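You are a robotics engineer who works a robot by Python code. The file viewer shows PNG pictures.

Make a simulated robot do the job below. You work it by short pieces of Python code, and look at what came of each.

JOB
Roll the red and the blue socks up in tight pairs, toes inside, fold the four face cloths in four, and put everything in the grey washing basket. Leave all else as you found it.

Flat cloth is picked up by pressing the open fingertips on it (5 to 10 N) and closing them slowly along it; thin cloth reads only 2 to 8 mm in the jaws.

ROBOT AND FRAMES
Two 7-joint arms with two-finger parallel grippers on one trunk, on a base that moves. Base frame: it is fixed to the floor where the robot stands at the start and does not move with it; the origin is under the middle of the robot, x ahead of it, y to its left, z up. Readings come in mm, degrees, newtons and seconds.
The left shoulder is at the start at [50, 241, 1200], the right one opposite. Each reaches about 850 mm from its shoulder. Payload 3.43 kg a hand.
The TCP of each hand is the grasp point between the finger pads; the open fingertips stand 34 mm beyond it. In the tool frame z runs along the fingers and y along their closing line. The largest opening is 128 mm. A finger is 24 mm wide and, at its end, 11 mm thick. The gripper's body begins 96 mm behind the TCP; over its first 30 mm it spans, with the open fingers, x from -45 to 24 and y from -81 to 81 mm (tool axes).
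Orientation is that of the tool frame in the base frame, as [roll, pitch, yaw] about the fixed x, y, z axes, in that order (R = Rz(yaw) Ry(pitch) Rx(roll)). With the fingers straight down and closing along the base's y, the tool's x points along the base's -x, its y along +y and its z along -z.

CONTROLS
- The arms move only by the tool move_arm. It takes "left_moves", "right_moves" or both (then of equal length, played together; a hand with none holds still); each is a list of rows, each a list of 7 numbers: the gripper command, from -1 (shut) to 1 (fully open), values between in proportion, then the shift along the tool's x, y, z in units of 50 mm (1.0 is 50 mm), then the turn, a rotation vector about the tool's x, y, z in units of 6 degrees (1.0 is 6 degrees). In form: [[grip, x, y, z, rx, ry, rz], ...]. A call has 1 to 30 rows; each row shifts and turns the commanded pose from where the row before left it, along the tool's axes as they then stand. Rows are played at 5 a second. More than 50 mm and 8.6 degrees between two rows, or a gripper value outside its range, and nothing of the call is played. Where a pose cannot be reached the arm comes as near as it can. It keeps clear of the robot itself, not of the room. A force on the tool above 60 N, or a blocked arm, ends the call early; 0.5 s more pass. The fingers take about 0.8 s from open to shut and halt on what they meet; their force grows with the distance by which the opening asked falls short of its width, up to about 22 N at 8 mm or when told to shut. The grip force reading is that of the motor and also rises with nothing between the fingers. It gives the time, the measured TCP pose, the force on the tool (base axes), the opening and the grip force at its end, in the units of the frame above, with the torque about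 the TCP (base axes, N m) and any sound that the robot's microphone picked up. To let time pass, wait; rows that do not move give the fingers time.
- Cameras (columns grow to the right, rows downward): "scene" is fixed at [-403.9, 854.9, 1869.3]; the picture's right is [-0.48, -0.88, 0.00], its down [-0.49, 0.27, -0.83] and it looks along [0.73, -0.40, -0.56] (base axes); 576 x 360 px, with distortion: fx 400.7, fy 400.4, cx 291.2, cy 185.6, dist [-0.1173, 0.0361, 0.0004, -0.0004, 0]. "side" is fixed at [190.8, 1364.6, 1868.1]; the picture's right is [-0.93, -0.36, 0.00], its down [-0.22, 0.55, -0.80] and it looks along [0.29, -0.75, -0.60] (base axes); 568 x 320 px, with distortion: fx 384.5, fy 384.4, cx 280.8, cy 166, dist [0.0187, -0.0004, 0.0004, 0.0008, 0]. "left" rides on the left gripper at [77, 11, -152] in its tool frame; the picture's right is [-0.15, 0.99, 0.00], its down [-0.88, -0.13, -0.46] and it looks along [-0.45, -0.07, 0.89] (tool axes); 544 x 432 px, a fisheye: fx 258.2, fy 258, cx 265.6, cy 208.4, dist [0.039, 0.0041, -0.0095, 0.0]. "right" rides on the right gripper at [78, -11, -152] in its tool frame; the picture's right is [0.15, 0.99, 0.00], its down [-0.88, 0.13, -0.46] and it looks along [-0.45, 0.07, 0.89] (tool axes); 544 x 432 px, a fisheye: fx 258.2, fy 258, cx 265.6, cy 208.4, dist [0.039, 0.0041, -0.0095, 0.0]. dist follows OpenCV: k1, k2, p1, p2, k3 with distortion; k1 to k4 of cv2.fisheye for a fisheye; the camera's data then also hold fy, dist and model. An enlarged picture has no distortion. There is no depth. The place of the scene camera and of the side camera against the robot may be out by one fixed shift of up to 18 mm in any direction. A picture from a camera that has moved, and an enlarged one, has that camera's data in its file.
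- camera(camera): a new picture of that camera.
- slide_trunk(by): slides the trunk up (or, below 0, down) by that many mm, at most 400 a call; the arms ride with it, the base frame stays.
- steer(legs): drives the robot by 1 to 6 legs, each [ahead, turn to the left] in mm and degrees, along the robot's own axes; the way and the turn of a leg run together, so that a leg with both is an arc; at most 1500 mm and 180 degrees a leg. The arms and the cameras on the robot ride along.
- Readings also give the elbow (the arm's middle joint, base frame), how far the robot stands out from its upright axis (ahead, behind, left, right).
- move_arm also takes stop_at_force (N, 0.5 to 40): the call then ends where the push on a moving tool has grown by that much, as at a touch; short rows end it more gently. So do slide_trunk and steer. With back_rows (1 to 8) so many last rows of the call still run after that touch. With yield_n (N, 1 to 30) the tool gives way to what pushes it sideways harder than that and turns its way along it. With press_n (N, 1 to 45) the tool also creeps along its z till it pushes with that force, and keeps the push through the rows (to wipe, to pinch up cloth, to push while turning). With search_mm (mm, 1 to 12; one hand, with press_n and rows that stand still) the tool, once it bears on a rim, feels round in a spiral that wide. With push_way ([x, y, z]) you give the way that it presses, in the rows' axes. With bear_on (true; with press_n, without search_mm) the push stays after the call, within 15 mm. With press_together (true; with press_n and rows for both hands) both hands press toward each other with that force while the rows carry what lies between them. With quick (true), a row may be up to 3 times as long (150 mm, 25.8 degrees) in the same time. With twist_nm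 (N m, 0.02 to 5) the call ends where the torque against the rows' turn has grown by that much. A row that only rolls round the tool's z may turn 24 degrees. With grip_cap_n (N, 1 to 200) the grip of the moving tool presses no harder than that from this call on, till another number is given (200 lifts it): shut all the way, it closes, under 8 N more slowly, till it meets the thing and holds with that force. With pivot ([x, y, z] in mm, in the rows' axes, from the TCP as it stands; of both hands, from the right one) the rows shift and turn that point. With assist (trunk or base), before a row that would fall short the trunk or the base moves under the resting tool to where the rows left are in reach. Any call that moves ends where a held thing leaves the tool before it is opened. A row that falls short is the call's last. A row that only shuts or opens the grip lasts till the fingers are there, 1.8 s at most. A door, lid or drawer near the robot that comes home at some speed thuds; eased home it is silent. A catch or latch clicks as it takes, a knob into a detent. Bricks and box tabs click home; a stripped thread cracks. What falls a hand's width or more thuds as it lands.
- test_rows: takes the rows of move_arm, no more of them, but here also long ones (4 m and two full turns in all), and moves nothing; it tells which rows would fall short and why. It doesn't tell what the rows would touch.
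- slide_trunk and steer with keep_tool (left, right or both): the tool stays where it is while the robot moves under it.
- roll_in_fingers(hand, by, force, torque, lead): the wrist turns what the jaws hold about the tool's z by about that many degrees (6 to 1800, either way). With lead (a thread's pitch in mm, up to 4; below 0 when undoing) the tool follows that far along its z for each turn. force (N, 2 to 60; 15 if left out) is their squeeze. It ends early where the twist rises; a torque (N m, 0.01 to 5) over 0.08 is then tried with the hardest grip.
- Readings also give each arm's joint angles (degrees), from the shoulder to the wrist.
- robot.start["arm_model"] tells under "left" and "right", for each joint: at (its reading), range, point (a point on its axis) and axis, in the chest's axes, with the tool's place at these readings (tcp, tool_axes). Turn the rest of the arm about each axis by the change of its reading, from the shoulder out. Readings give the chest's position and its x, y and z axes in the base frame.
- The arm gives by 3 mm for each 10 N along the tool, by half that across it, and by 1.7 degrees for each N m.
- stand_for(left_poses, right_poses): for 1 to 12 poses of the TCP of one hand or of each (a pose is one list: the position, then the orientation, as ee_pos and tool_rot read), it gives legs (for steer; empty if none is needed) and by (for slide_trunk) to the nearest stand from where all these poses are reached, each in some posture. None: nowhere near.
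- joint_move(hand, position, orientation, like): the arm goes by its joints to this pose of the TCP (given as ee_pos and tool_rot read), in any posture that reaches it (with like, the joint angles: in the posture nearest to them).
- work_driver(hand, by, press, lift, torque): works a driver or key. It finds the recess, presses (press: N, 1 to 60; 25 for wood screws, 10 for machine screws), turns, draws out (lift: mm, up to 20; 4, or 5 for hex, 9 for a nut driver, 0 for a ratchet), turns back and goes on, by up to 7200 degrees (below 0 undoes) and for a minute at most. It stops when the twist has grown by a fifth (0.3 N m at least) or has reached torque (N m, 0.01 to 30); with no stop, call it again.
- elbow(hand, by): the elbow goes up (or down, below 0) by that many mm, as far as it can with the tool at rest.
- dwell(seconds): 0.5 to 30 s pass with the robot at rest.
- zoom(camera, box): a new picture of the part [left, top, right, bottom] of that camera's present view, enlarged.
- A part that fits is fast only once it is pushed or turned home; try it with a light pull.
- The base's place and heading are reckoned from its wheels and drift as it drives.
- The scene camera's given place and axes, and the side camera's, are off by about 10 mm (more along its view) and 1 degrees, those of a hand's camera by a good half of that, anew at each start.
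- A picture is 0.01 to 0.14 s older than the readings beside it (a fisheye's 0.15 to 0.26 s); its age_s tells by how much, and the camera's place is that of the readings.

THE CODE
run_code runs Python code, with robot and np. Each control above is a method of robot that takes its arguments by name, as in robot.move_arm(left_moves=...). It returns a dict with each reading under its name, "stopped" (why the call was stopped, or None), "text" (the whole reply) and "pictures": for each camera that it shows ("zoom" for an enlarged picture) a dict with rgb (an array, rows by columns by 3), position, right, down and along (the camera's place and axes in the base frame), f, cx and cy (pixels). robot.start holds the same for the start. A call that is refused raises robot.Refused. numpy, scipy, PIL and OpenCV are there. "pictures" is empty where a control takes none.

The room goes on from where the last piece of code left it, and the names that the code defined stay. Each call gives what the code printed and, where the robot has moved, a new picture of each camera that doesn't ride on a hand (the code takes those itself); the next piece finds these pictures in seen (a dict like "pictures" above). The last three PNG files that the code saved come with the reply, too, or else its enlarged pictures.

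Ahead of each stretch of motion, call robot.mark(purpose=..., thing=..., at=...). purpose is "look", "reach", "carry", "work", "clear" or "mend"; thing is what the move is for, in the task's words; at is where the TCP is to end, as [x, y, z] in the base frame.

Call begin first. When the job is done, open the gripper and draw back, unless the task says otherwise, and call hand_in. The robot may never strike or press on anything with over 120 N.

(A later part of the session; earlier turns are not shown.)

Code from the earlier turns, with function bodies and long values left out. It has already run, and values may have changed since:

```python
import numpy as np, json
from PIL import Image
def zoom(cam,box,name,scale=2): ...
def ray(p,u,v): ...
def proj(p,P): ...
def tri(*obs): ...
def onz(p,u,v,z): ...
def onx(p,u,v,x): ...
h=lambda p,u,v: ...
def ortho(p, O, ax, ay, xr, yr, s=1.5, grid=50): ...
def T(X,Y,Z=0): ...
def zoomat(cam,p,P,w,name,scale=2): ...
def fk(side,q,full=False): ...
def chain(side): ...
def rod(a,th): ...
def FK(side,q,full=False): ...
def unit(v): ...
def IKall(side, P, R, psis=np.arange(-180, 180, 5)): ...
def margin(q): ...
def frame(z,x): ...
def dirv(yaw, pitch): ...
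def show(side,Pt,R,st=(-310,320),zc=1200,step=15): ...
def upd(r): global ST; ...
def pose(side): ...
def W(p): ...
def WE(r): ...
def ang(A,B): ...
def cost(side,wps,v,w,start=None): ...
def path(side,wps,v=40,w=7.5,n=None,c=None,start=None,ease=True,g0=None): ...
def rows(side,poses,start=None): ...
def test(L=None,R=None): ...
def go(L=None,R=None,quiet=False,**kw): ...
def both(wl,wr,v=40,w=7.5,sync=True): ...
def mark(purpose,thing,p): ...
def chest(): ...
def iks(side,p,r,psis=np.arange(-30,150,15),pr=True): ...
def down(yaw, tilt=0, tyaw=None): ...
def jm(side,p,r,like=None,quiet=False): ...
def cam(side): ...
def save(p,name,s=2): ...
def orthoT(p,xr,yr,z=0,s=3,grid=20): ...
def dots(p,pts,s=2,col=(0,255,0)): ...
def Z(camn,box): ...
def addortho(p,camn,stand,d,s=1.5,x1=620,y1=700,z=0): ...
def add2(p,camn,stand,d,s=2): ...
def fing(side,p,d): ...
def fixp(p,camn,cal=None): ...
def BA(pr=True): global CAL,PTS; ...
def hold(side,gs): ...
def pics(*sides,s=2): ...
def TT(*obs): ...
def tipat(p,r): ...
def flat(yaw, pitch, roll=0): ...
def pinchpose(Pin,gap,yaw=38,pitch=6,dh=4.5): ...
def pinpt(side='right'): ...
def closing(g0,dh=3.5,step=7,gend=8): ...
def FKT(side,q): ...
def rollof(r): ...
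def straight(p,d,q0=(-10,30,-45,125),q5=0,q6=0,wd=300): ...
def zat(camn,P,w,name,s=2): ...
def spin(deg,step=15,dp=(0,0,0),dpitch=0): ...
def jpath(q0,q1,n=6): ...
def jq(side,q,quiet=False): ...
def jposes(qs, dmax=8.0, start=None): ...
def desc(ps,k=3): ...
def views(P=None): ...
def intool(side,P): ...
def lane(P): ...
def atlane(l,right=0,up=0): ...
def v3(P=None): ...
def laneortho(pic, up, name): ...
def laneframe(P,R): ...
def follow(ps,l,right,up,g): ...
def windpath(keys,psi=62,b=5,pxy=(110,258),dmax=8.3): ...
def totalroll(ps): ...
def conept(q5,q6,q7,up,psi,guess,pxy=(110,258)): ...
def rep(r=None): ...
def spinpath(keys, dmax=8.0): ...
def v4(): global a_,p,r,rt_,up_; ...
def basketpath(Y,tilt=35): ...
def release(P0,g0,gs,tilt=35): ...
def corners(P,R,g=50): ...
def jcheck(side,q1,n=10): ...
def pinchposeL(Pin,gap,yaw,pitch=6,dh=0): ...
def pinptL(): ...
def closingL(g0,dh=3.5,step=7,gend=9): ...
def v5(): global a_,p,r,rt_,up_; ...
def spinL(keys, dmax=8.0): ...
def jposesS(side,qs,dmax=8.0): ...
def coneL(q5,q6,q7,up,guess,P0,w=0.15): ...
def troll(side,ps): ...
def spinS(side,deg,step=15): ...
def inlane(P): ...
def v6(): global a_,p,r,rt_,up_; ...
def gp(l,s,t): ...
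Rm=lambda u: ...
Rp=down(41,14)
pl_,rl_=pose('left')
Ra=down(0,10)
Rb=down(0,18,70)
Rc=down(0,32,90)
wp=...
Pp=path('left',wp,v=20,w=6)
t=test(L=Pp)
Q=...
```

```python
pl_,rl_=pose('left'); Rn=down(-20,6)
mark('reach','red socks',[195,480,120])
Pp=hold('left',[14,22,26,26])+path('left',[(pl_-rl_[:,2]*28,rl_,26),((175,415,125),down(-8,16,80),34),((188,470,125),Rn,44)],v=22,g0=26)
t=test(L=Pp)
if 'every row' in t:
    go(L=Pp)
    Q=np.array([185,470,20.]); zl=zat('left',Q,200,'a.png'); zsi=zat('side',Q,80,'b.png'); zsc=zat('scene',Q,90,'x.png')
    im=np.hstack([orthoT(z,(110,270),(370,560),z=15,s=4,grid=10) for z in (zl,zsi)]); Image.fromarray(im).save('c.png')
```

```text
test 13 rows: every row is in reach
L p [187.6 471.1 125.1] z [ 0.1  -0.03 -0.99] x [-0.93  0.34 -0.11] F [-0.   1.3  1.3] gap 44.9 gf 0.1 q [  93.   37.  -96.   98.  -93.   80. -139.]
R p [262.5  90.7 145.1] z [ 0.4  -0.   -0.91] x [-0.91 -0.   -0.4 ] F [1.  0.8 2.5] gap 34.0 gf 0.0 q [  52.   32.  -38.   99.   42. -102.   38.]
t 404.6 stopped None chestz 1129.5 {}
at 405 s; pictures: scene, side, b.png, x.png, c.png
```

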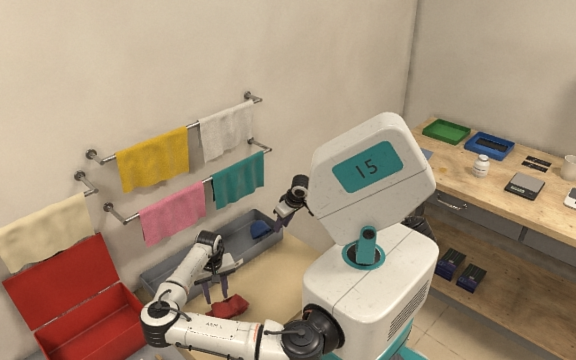

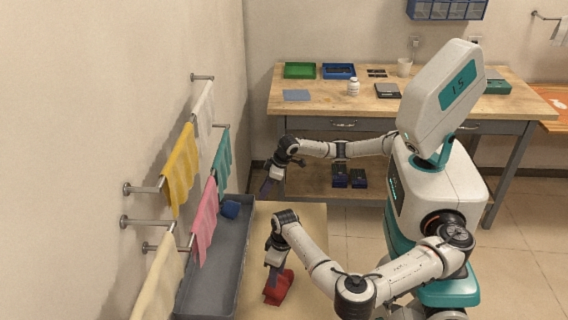

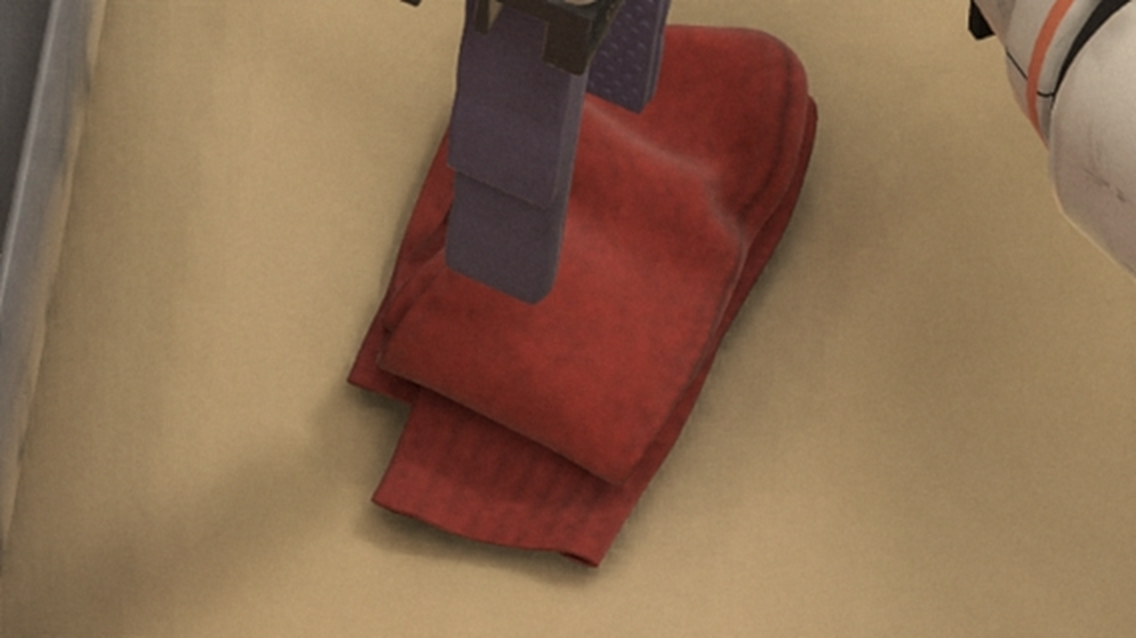

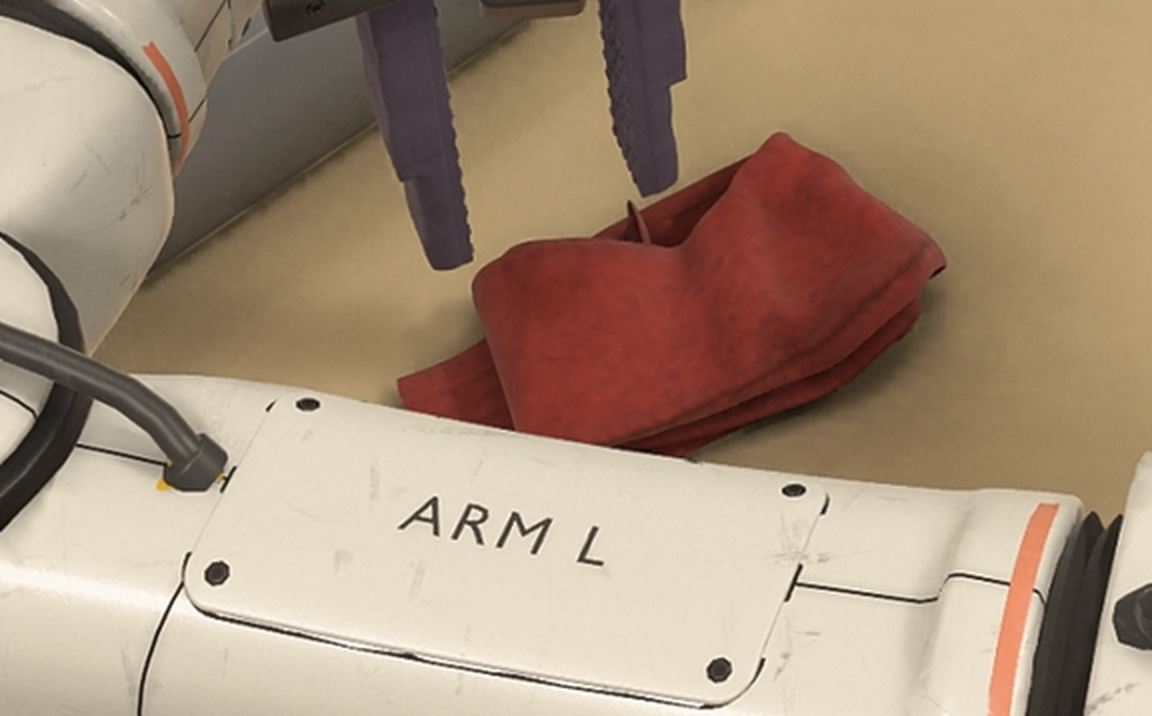

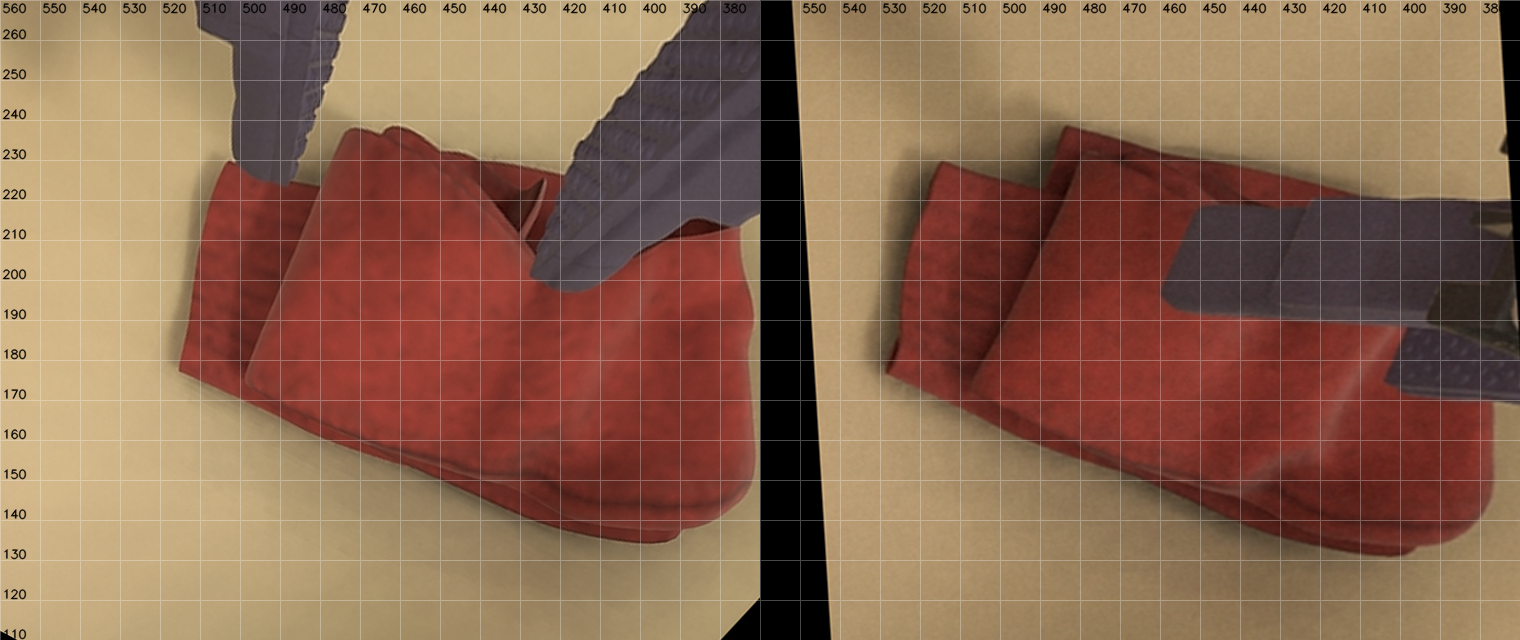

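```python
u_=dirv(69,0); F0=np.array([201,489.5,0]); Rn=down(-21,5,249)
def bulb(F0,u,g,z,back=30): return F0-u*back+u*g/2+[0,0,z]
mark('reach','red socks',tipat(bulb(F0,u_,40,13),Rn))
Pp=path('left',[(tipat(bulb(F0,u_,40,50),Rn),Rn,39),(tipat(bulb(F0,u_,40,13),Rn),Rn,39)],v=20)
go(L=Pp)
zat('left',F0,170,'a.png')
Pp=[(tipat(bulb(F0,u_,ga,13+0.03*(40-ga)),Rn),Rn,g) for ga,g in zip([40,37,31,25,19,13,9,8,8],[33,27,21,15,9,0,0,0,0])]
mark('work','red socks',Pp[-1][0]); go(L=Pp)
zat('left',F0,170,'b.png'); zat('side',F0,60,'c.png');
```

```text
L p [198.2 481.9  48.9] z [-0.04 -0.08 -1.  ] x [-0.93  0.36  0.  ] F [0.2 1.7 4.2] gap 40.8 gf 0.1 q [  84.   34.  -97.   84.  -89.   76. -151.]
R p [262.3  90.8 145.2] z [ 0.4  -0.   -0.91] x [-0.91 -0.   -0.4 ] F [0.8 0.7 2.4] gap 34.0 gf 0.0 q [  52.   32.  -38.   99.   42. -102.   38.]
t 406.2 stopped None chestz 1129.5 {}
L p [193.8 469.2  49.1] z [-0.03 -0.08 -1.  ] x [-0.93  0.36 -0.  ] F [1.5 3.  7.9] gap 6.1 gf 22.2 q [  84.   33.  -97.   85.  -90.   76. -149.]
R p [262.1  90.7 145.4] z [ 0.41 -0.   -0.91] x [-0.91 -0.   -0.41] F [0.8 0.7 2.4] gap 34.0 gf 0.1 q [  52.   32.  -38.   99.   42. -102.   38.]
t 408.1 stopped None chestz 1129.5 {}
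at 408 s; pictures: scene, side, a.png, b.png, c.png
```

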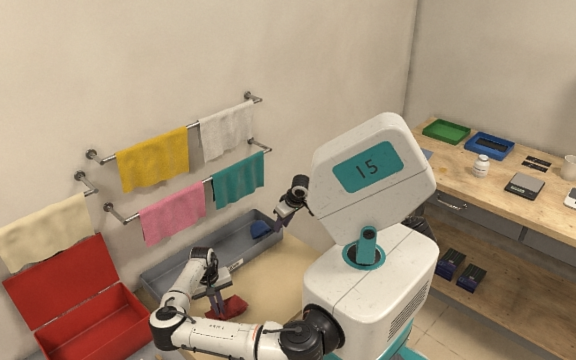

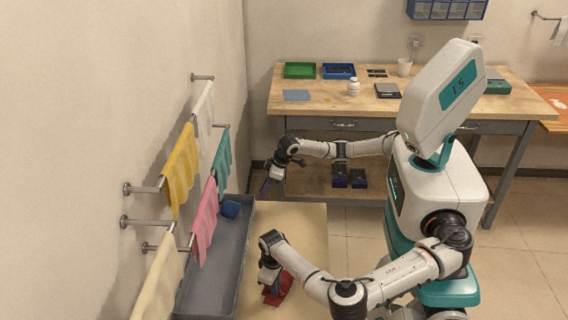

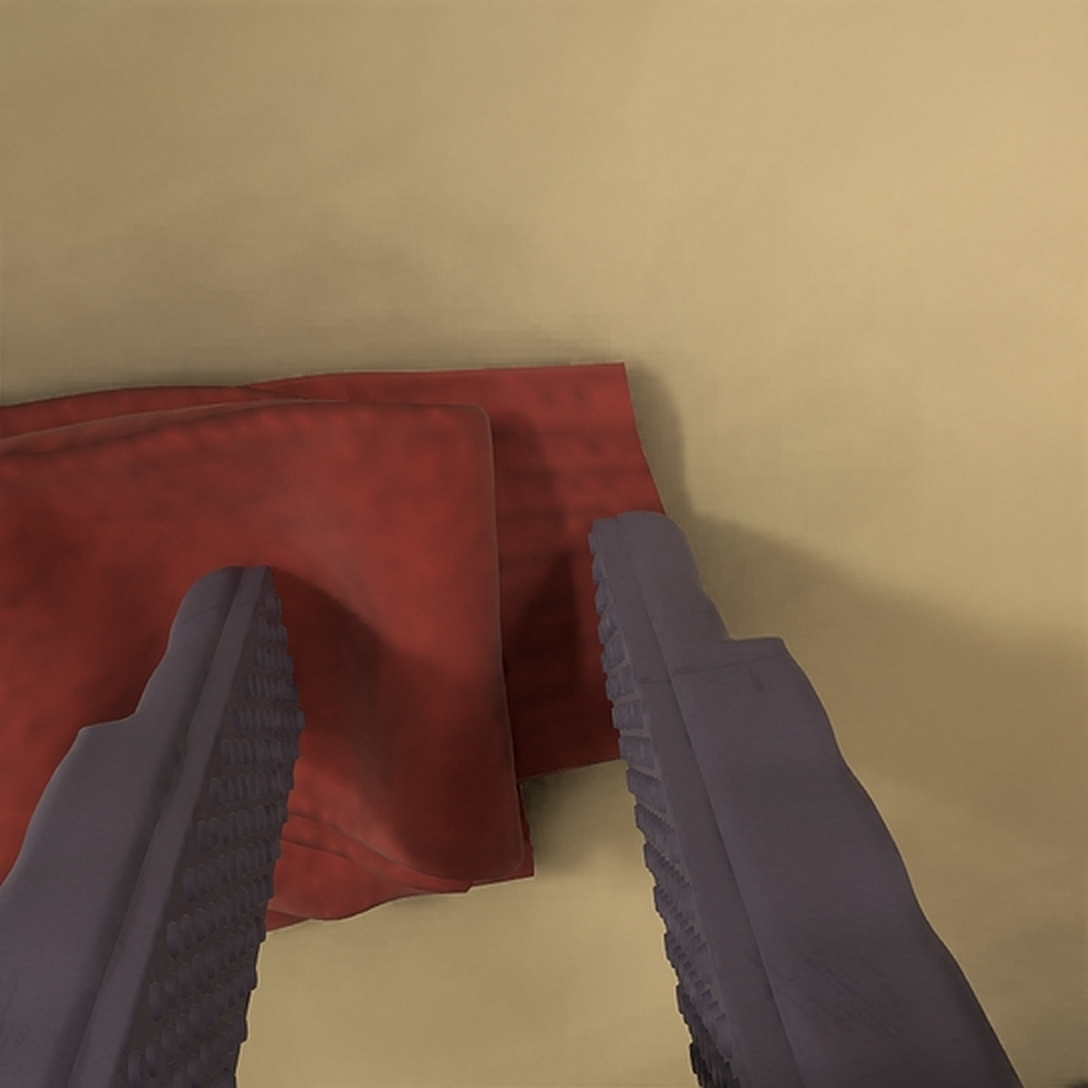

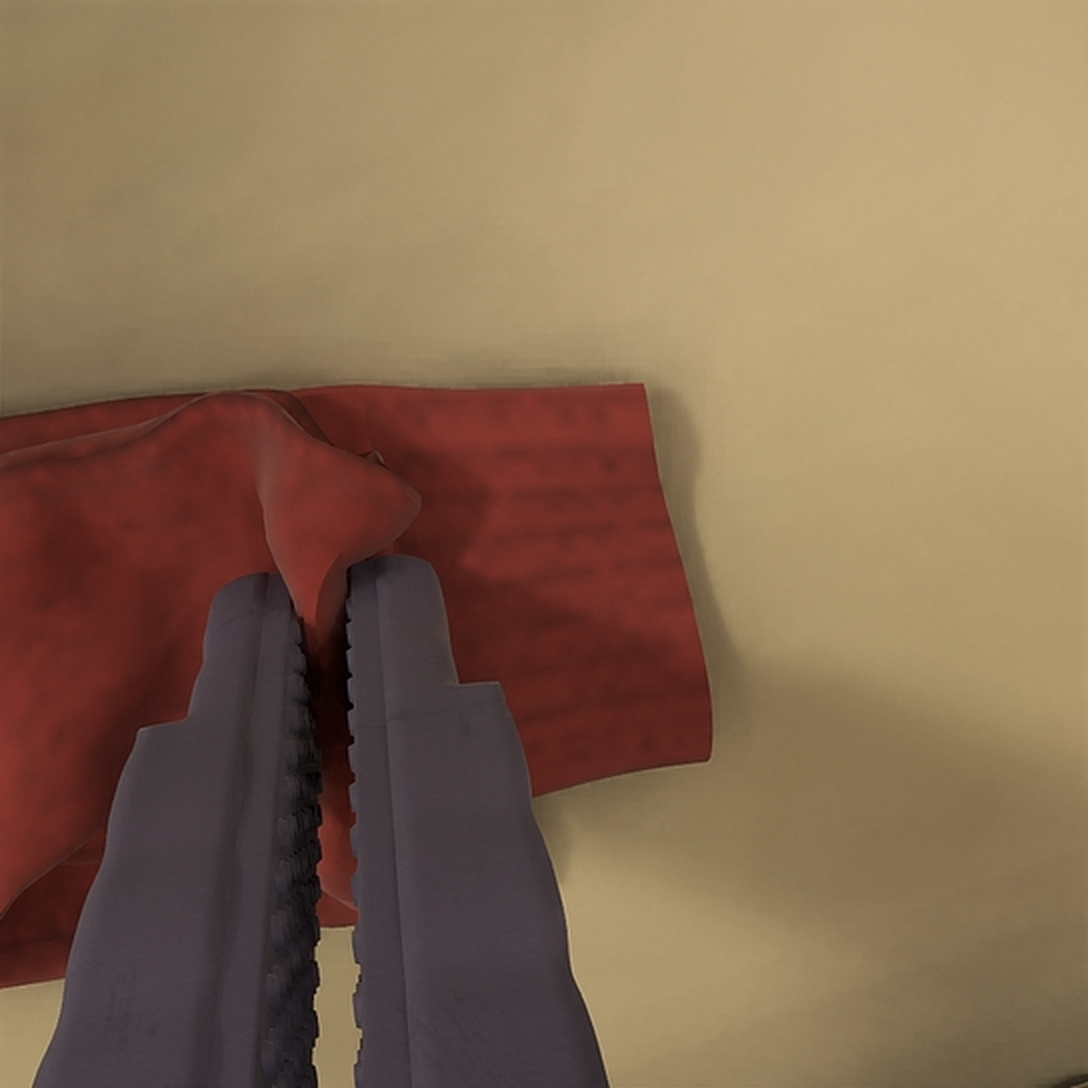

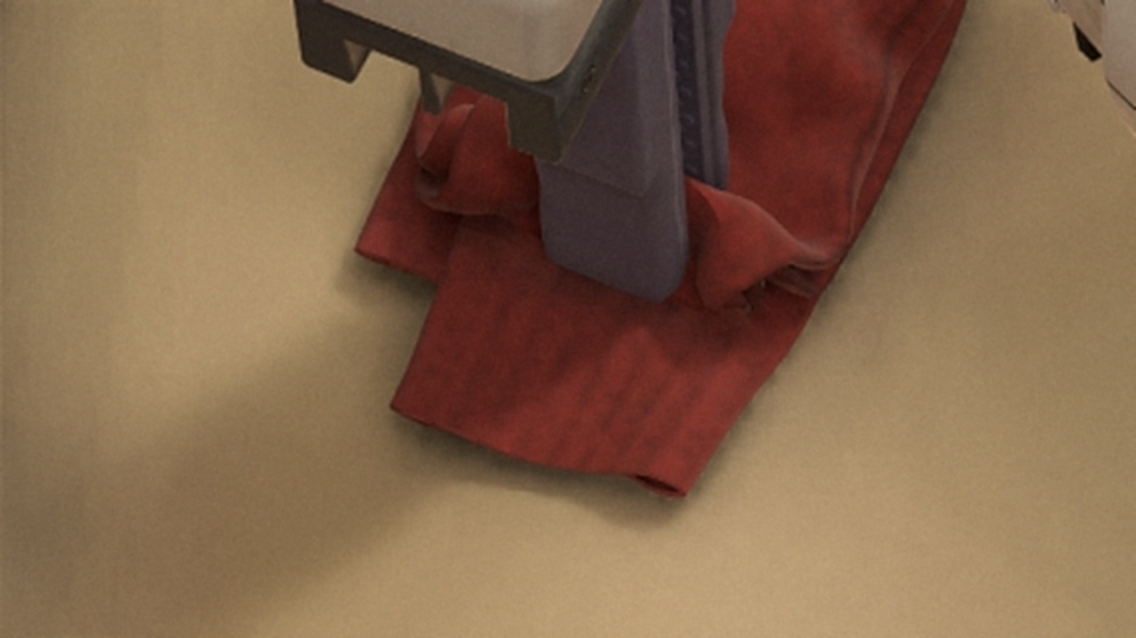

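```python
wp=[]
for a in (25,55,90,125,155,172):
    r_=90+ (6 if a>100 else 0)+(6 if a>150 else 0); R_=down(-21+42*a/172,0)
    wp.append((tipat([192,375+r_*np.cos(np.radians(a)),10+r_*np.sin(np.radians(a))*0.92],R_),R_,0))
mark('work','red socks',wp[-1][0])
Pp=path('left',wp,v=20,w=6)
t=test(L=Pp)
if 'every row' in t:
    go(L=Pp)
    Q=np.array([180,370,10.]); zl=zat('left',Q+[0,-50,0],260,'a.png'); zsi=zat('side',Q,120,'b.png'); zsc=zat('scene',Q,130,'c.png')
```

```text
test 15 rows: every row is in reach
L p [190.6 272.9  53.4] z [-0.  0. -1.] x [-0.93 -0.36  0.  ] F [0.4 0.7 0.7] gap 5.8 gf 22.0 q [ 84.  -2. -99.  63. -91.  80. -94.]
R p [262.5  90.8 145.1] z [ 0.4  -0.   -0.91] x [-0.91 -0.   -0.4 ] F [0.5 0.2 1.7] gap 34.0 gf 0.0 q [  52.   32.  -38.   99.   42. -102.   38.]
t 411.5 stopped None chestz 1131.1 {}
at 412 s; pictures: scene, side, a.png, b.png, c.png
```

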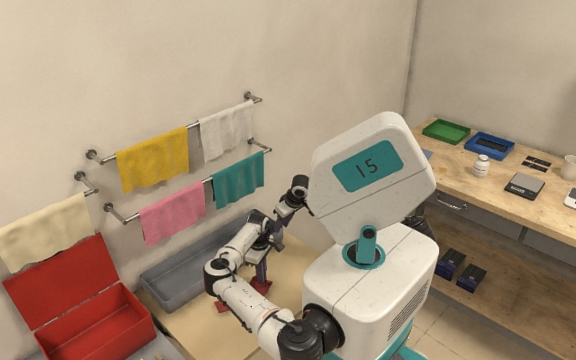

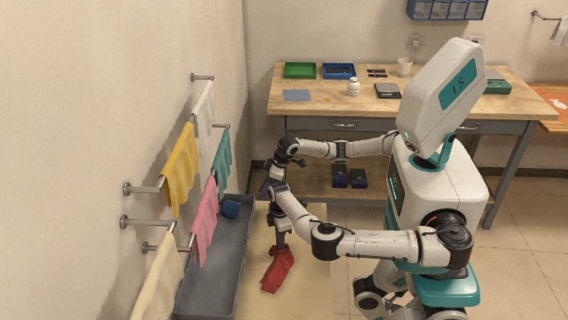

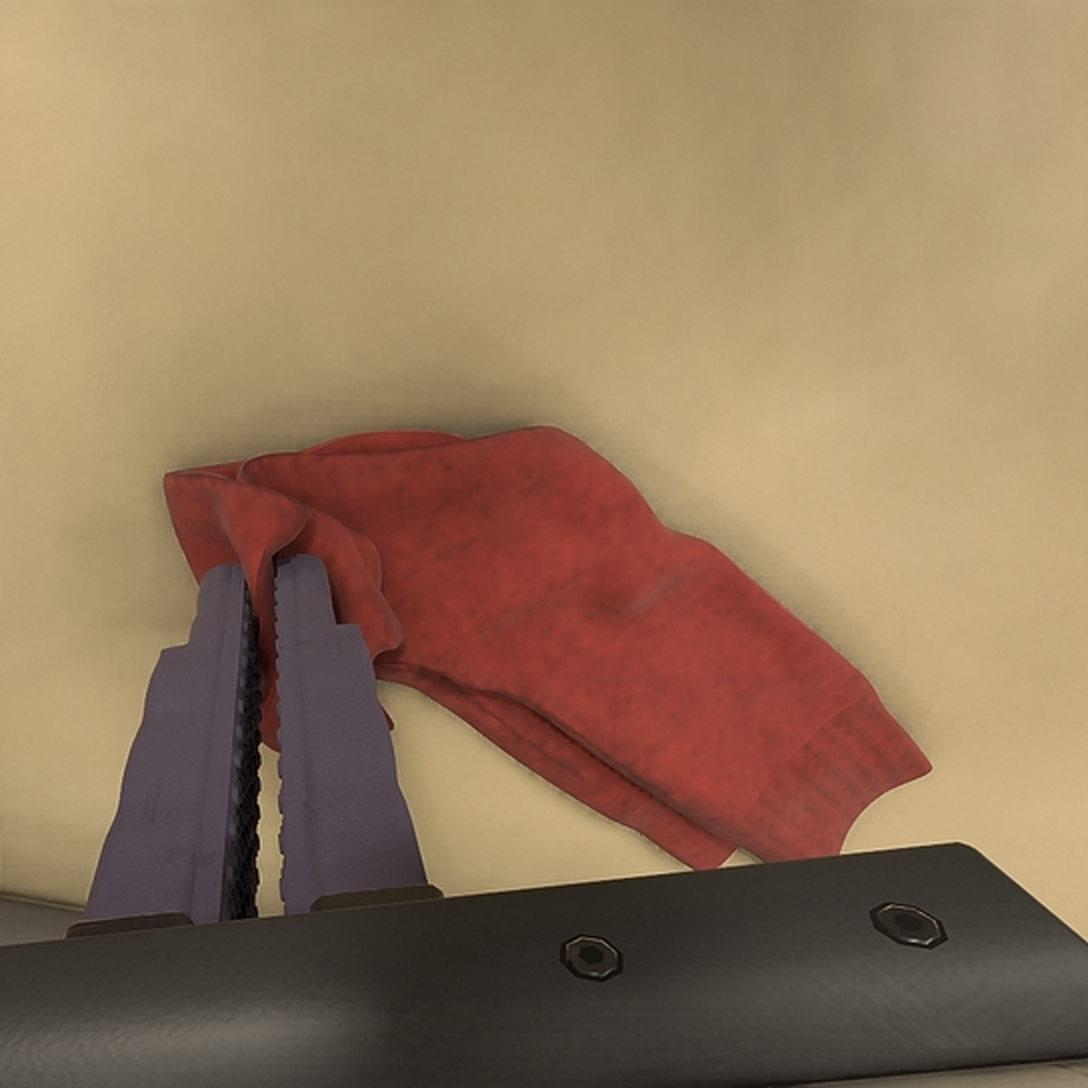

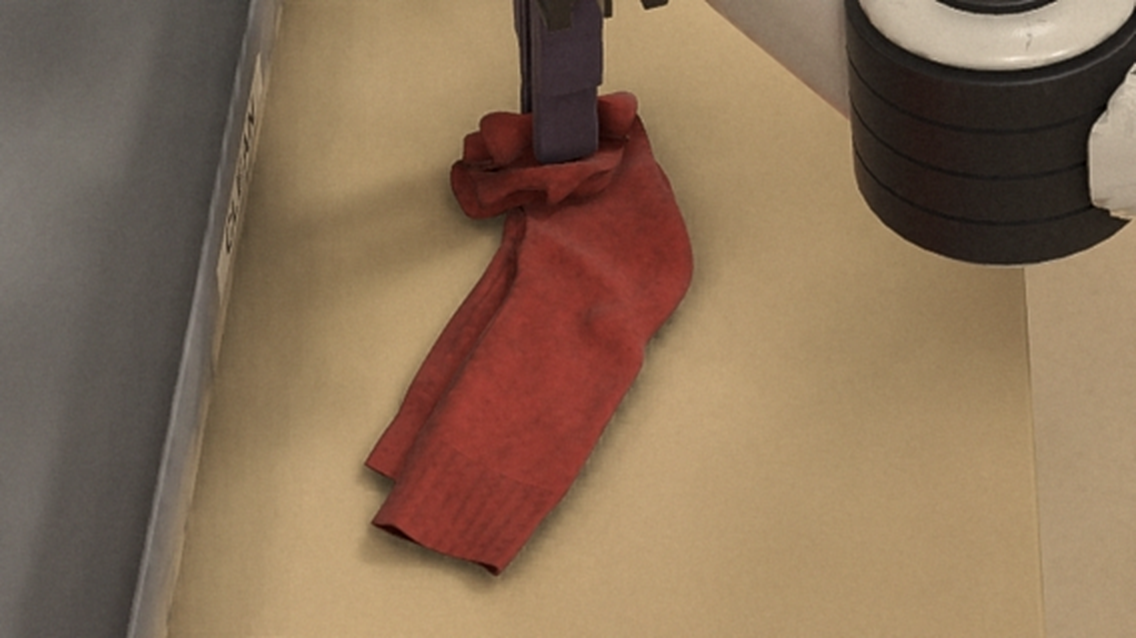

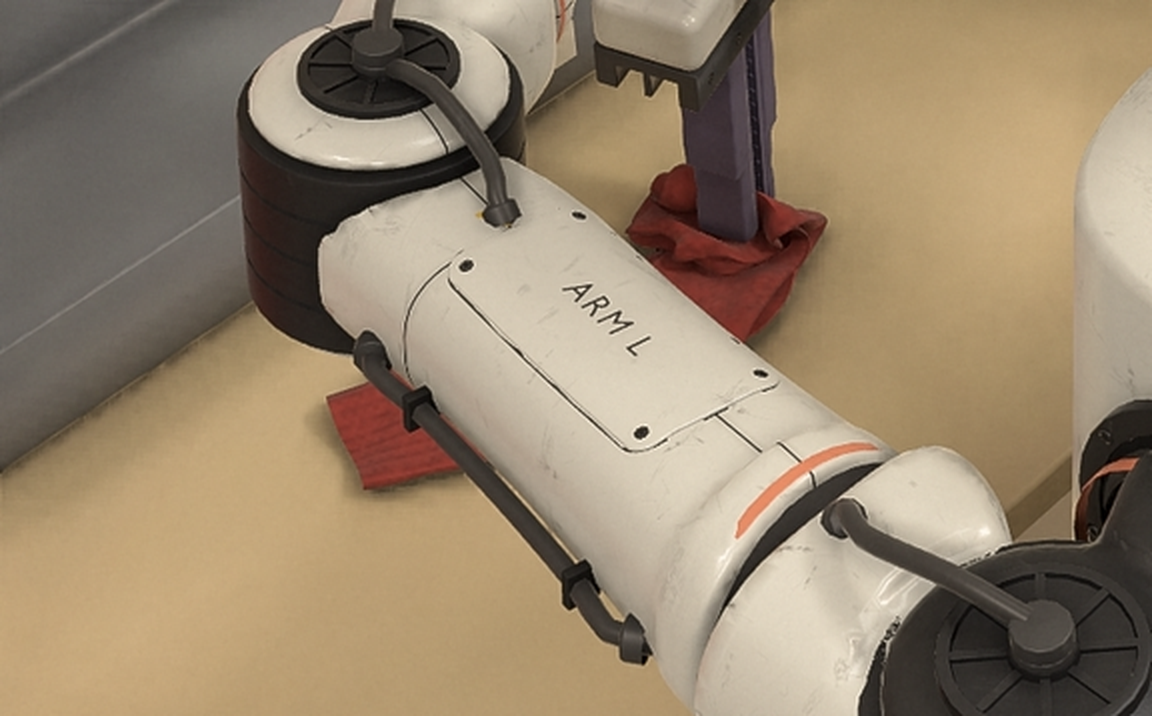

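```python
pl_,rl_=pose('left'); Rn=down(24,0)
mark('clear','red socks',pl_+[0,0,55])
Pp=[(pl_,rl_,14),(pl_+[0,0,1],rl_,22),(pl_+[0,0,3],rl_,28),(pl_+[0,0,8],rl_,32),(pl_+[0,0,22],rl_,38),(pl_+[0,0,42],Rn,44),(pl_+[0,0,55],Rn,48)]
go(L=Pp)
Q=np.array([190,285,15.]); zl=zat('left',Q,150,'a.png'); zsi=zat('side',Q,55,'b.png'); zsc=zat('scene',Q,60,'c.png')
```

```text
L p [191.3 273.3 108.5] z [ 0. -0. -1.] x [-0.91 -0.41  0.  ] F [-0.   0.2 -0.8] gap 47.9 gf 0.1 q [ 90.  -0. -96.  65. -88.  85. -91.]
R p [262.4  90.7 145.1] z [ 0.4  -0.   -0.91] x [-0.91 -0.   -0.4 ] F [0.4 0.2 1.8] gap 34.0 gf 0.1 q [  52.   32.  -38.   99.   42. -102.   38.]
t 414.3 stopped None chestz 1131.1 {}
at 414 s; pictures: scene, side, a.png, b.png, c.png
```

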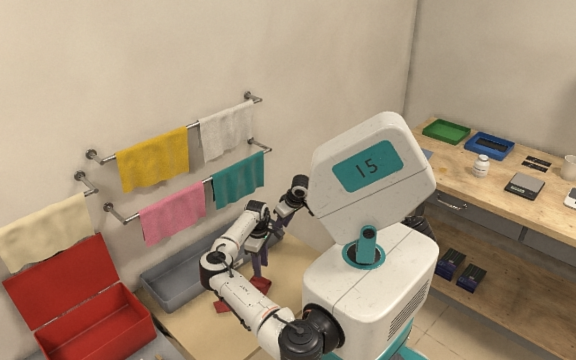

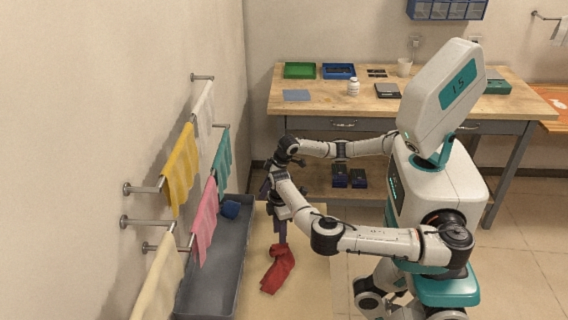

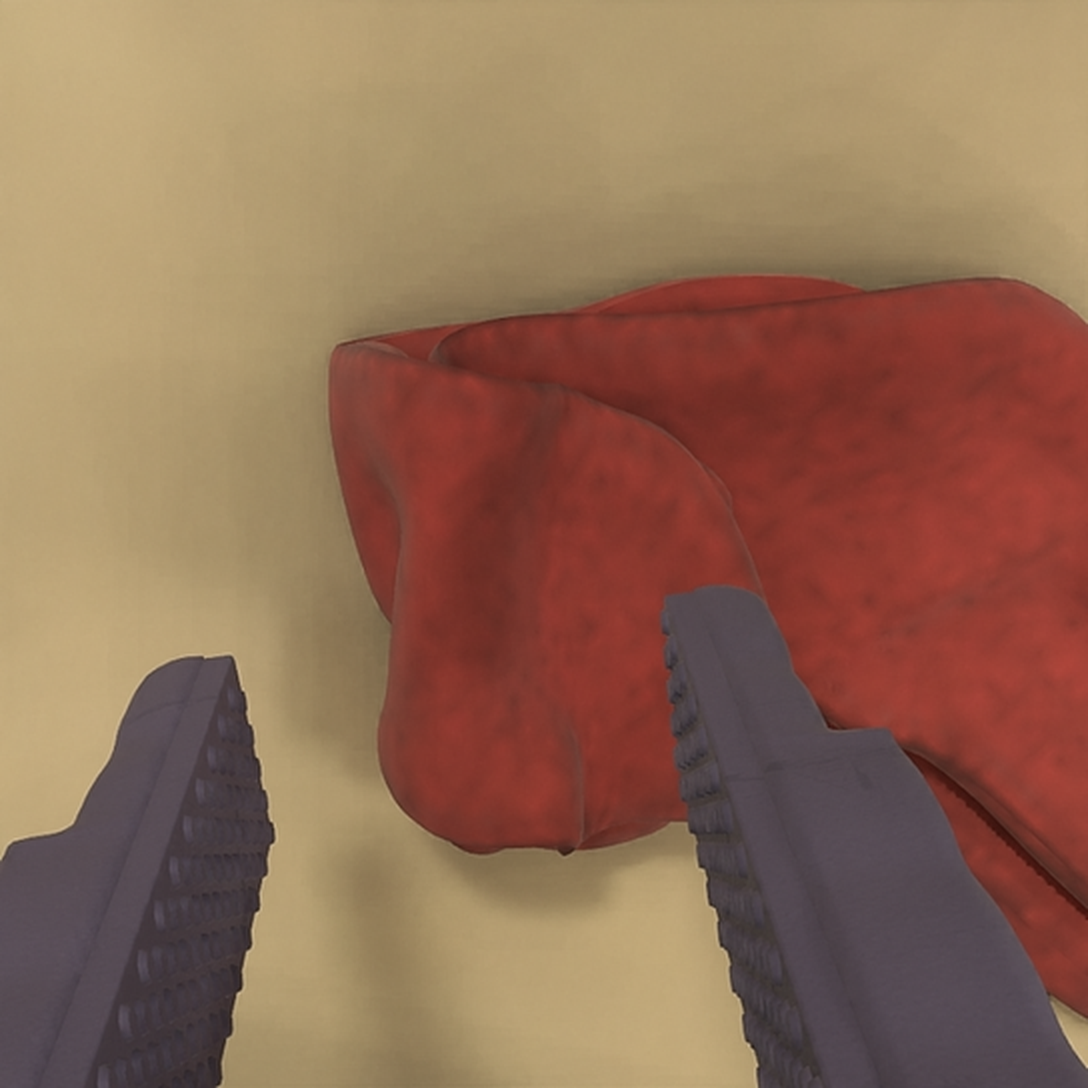

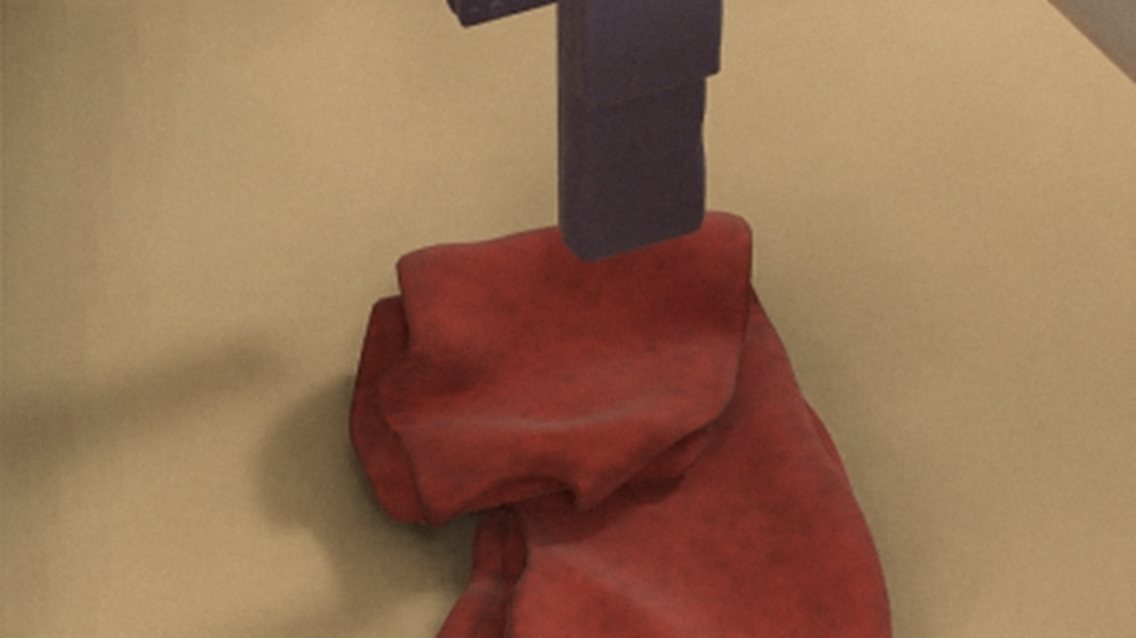

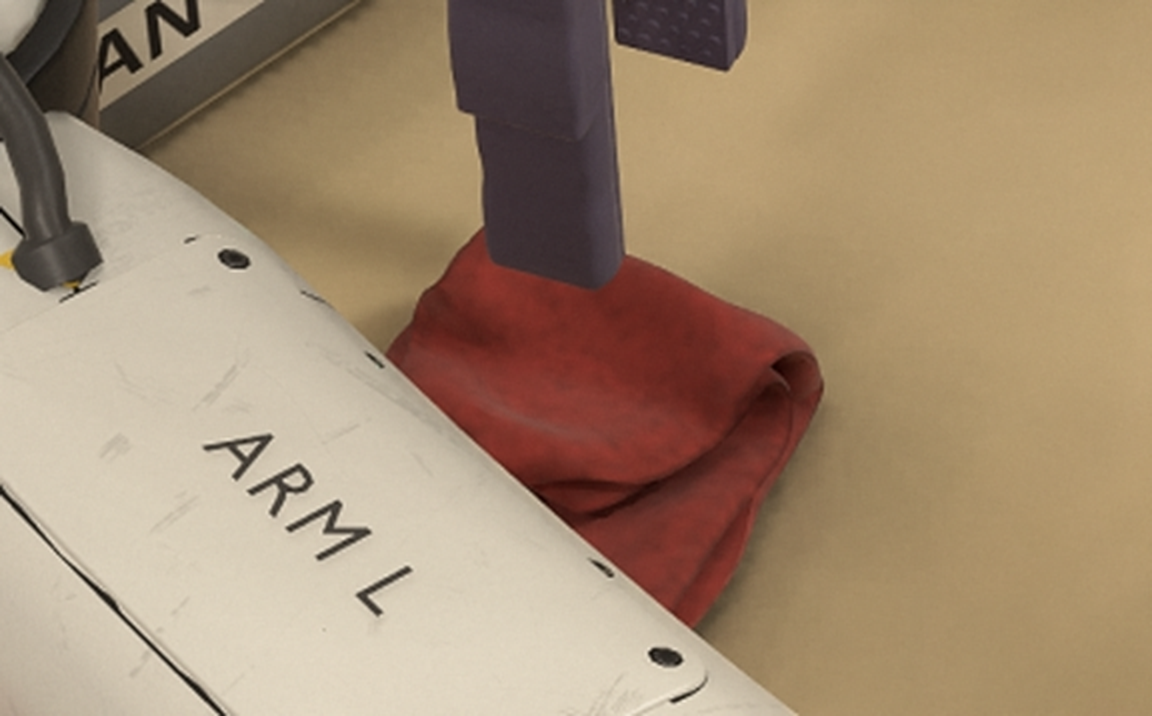

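```python
zl2=zat('left',[185,340,10],260,'x.png'); zs2=zat('side',[185,380,10],120,'x.png')
im=np.hstack([orthoT(zl2,(110,260),(235,520),z=6,s=4,grid=10)]); Image.fromarray(im).save('a.png')
im=np.vstack([orthoT(z,(140,250),(235,360),z=20,s=5,grid=10) for z in (zl,zsi)]); Image.fromarray(im).save('b.png')
zr=zat('right',Q,90,'c.png')
print(TT((zl,335,350),(zsi,750,225),(zsc,812,360)), TT((zl,570,852),(zsi,383,400)), TT((zl,735,510),(zsi,700,440)))
```

```text
(array([163.9, 250.1,   8.3]), [3.8, 4.4, 1.8]) (array([226.2, 303.2,  18.7]), [3.5, 3.5]) (array([168.6, 309.2,  17.8]), [2.9, 2.9])
at 414 s; pictures: a.png, b.png, c.png
```

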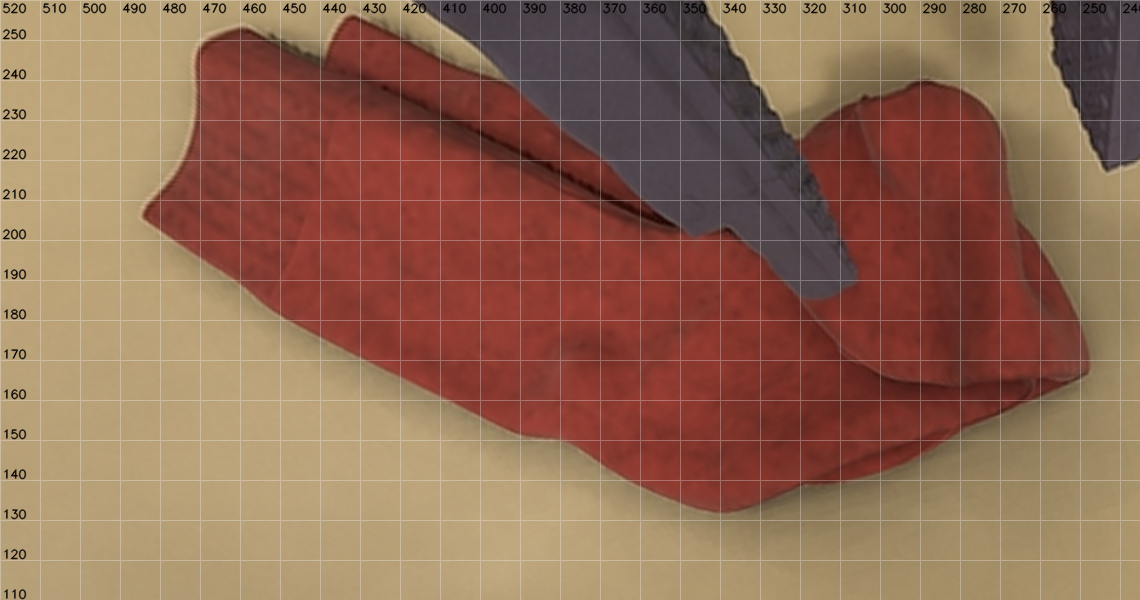

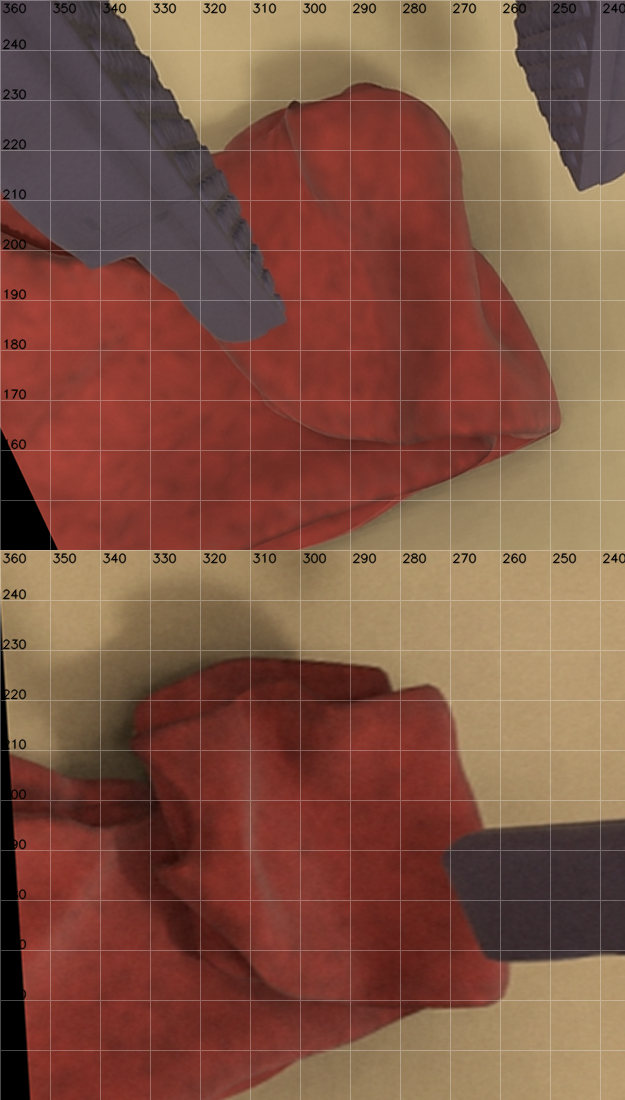

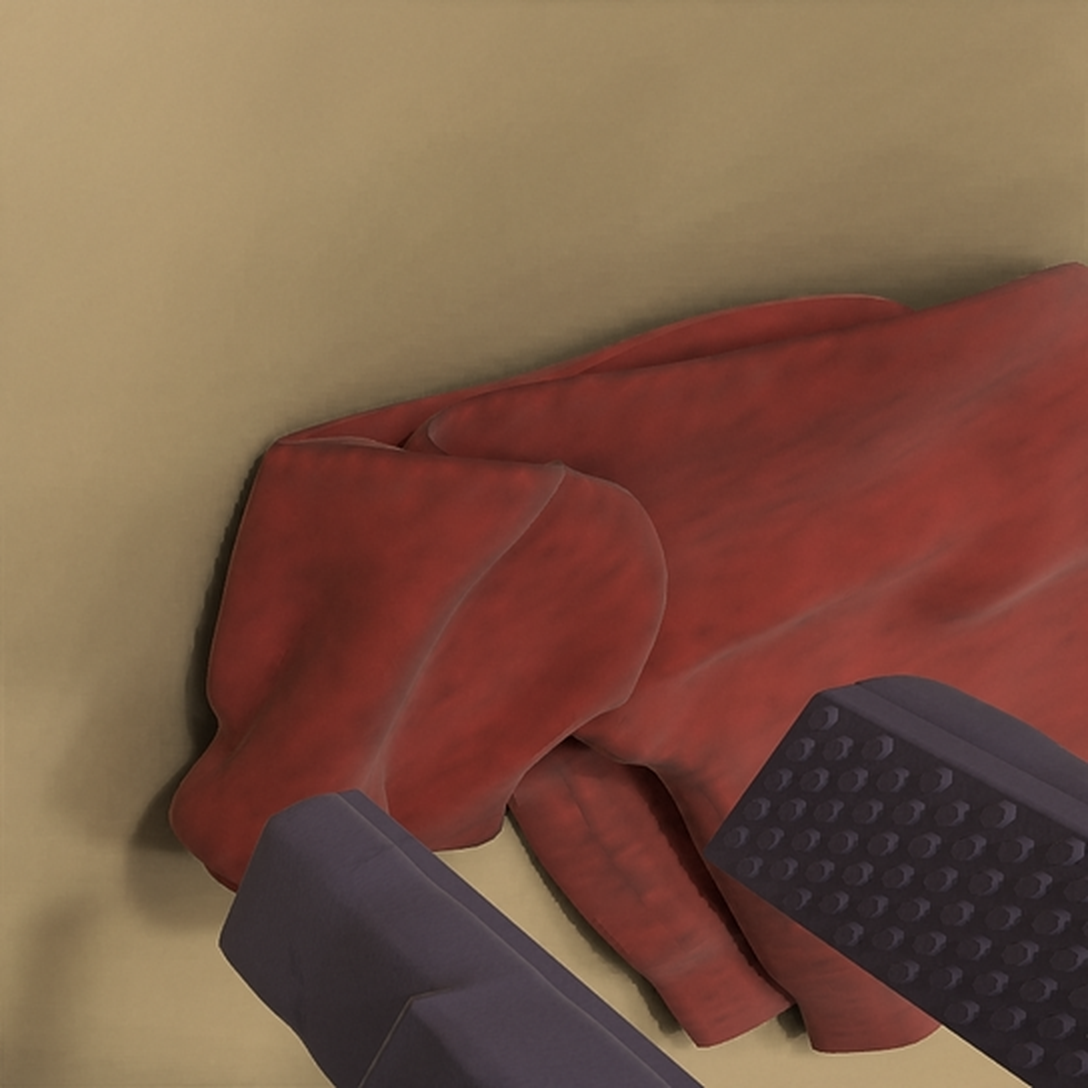

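```python
u_=dirv(103,0); B0=np.array([210,248,0.]); Rn=down(13,0)
def sq(g,z=11): return tipat(B0+u_*g/2+[0,0,z],Rn)
mark('reach','red socks',sq(88))
Pp=path('left',[(sq(88,55),Rn,80),(sq(88,30),Rn,88),(sq(88),Rn,88)],v=14)
go(L=Pp)
zat('left',Q,170,'a.png')
mark('work','red socks',sq(42))
Pp=[(sq(ga),Rn,g) for ga,g in zip([87,82,74,66,58,50,44,42],[80,72,64,56,48,42,42,42])]
go(L=Pp)
zat('left',Q,170,'b.png'); zat('right',Q,90,'c.png');
```

```text
L p [199.5 291.   45. ] z [-0. -0. -1.] x [-0.98 -0.22  0.  ] F [1.6 1.2 0.8] gap 88.4 gf 0.1 q [  84.    1.  -99.   63.  -92.   79. -104.]
R p [262.4  90.7 145.1] z [ 0.4  -0.   -0.91] x [-0.91 -0.   -0.4 ] F [0.5 0.2 1.8] gap 34.0 gf 0.1 q [  52.   32.  -38.   99.   42. -102.   38.]
t 416.0 stopped None chestz 1131.1 {}
L p [205.6 268.3  44.6] z [-0.  0. -1.] x [-0.97 -0.23  0.  ] F [-0.1  0.6  0.6] gap 42.2 gf 0.5 q [  83.   -5.  -99.   56.  -91.   80. -106.]
R p [262.4  90.7 145.1] z [ 0.4  -0.   -0.91] x [-0.91 -0.   -0.4 ] F [0.5 0.2 1.8] gap 34.0 gf 0.1 q [  52.   32.  -38.   99.   42. -102.   38.]
t 418.0 stopped None chestz 1131.1 {}
at 418 s; pictures: scene, side, a.png, b.png, c.png
```

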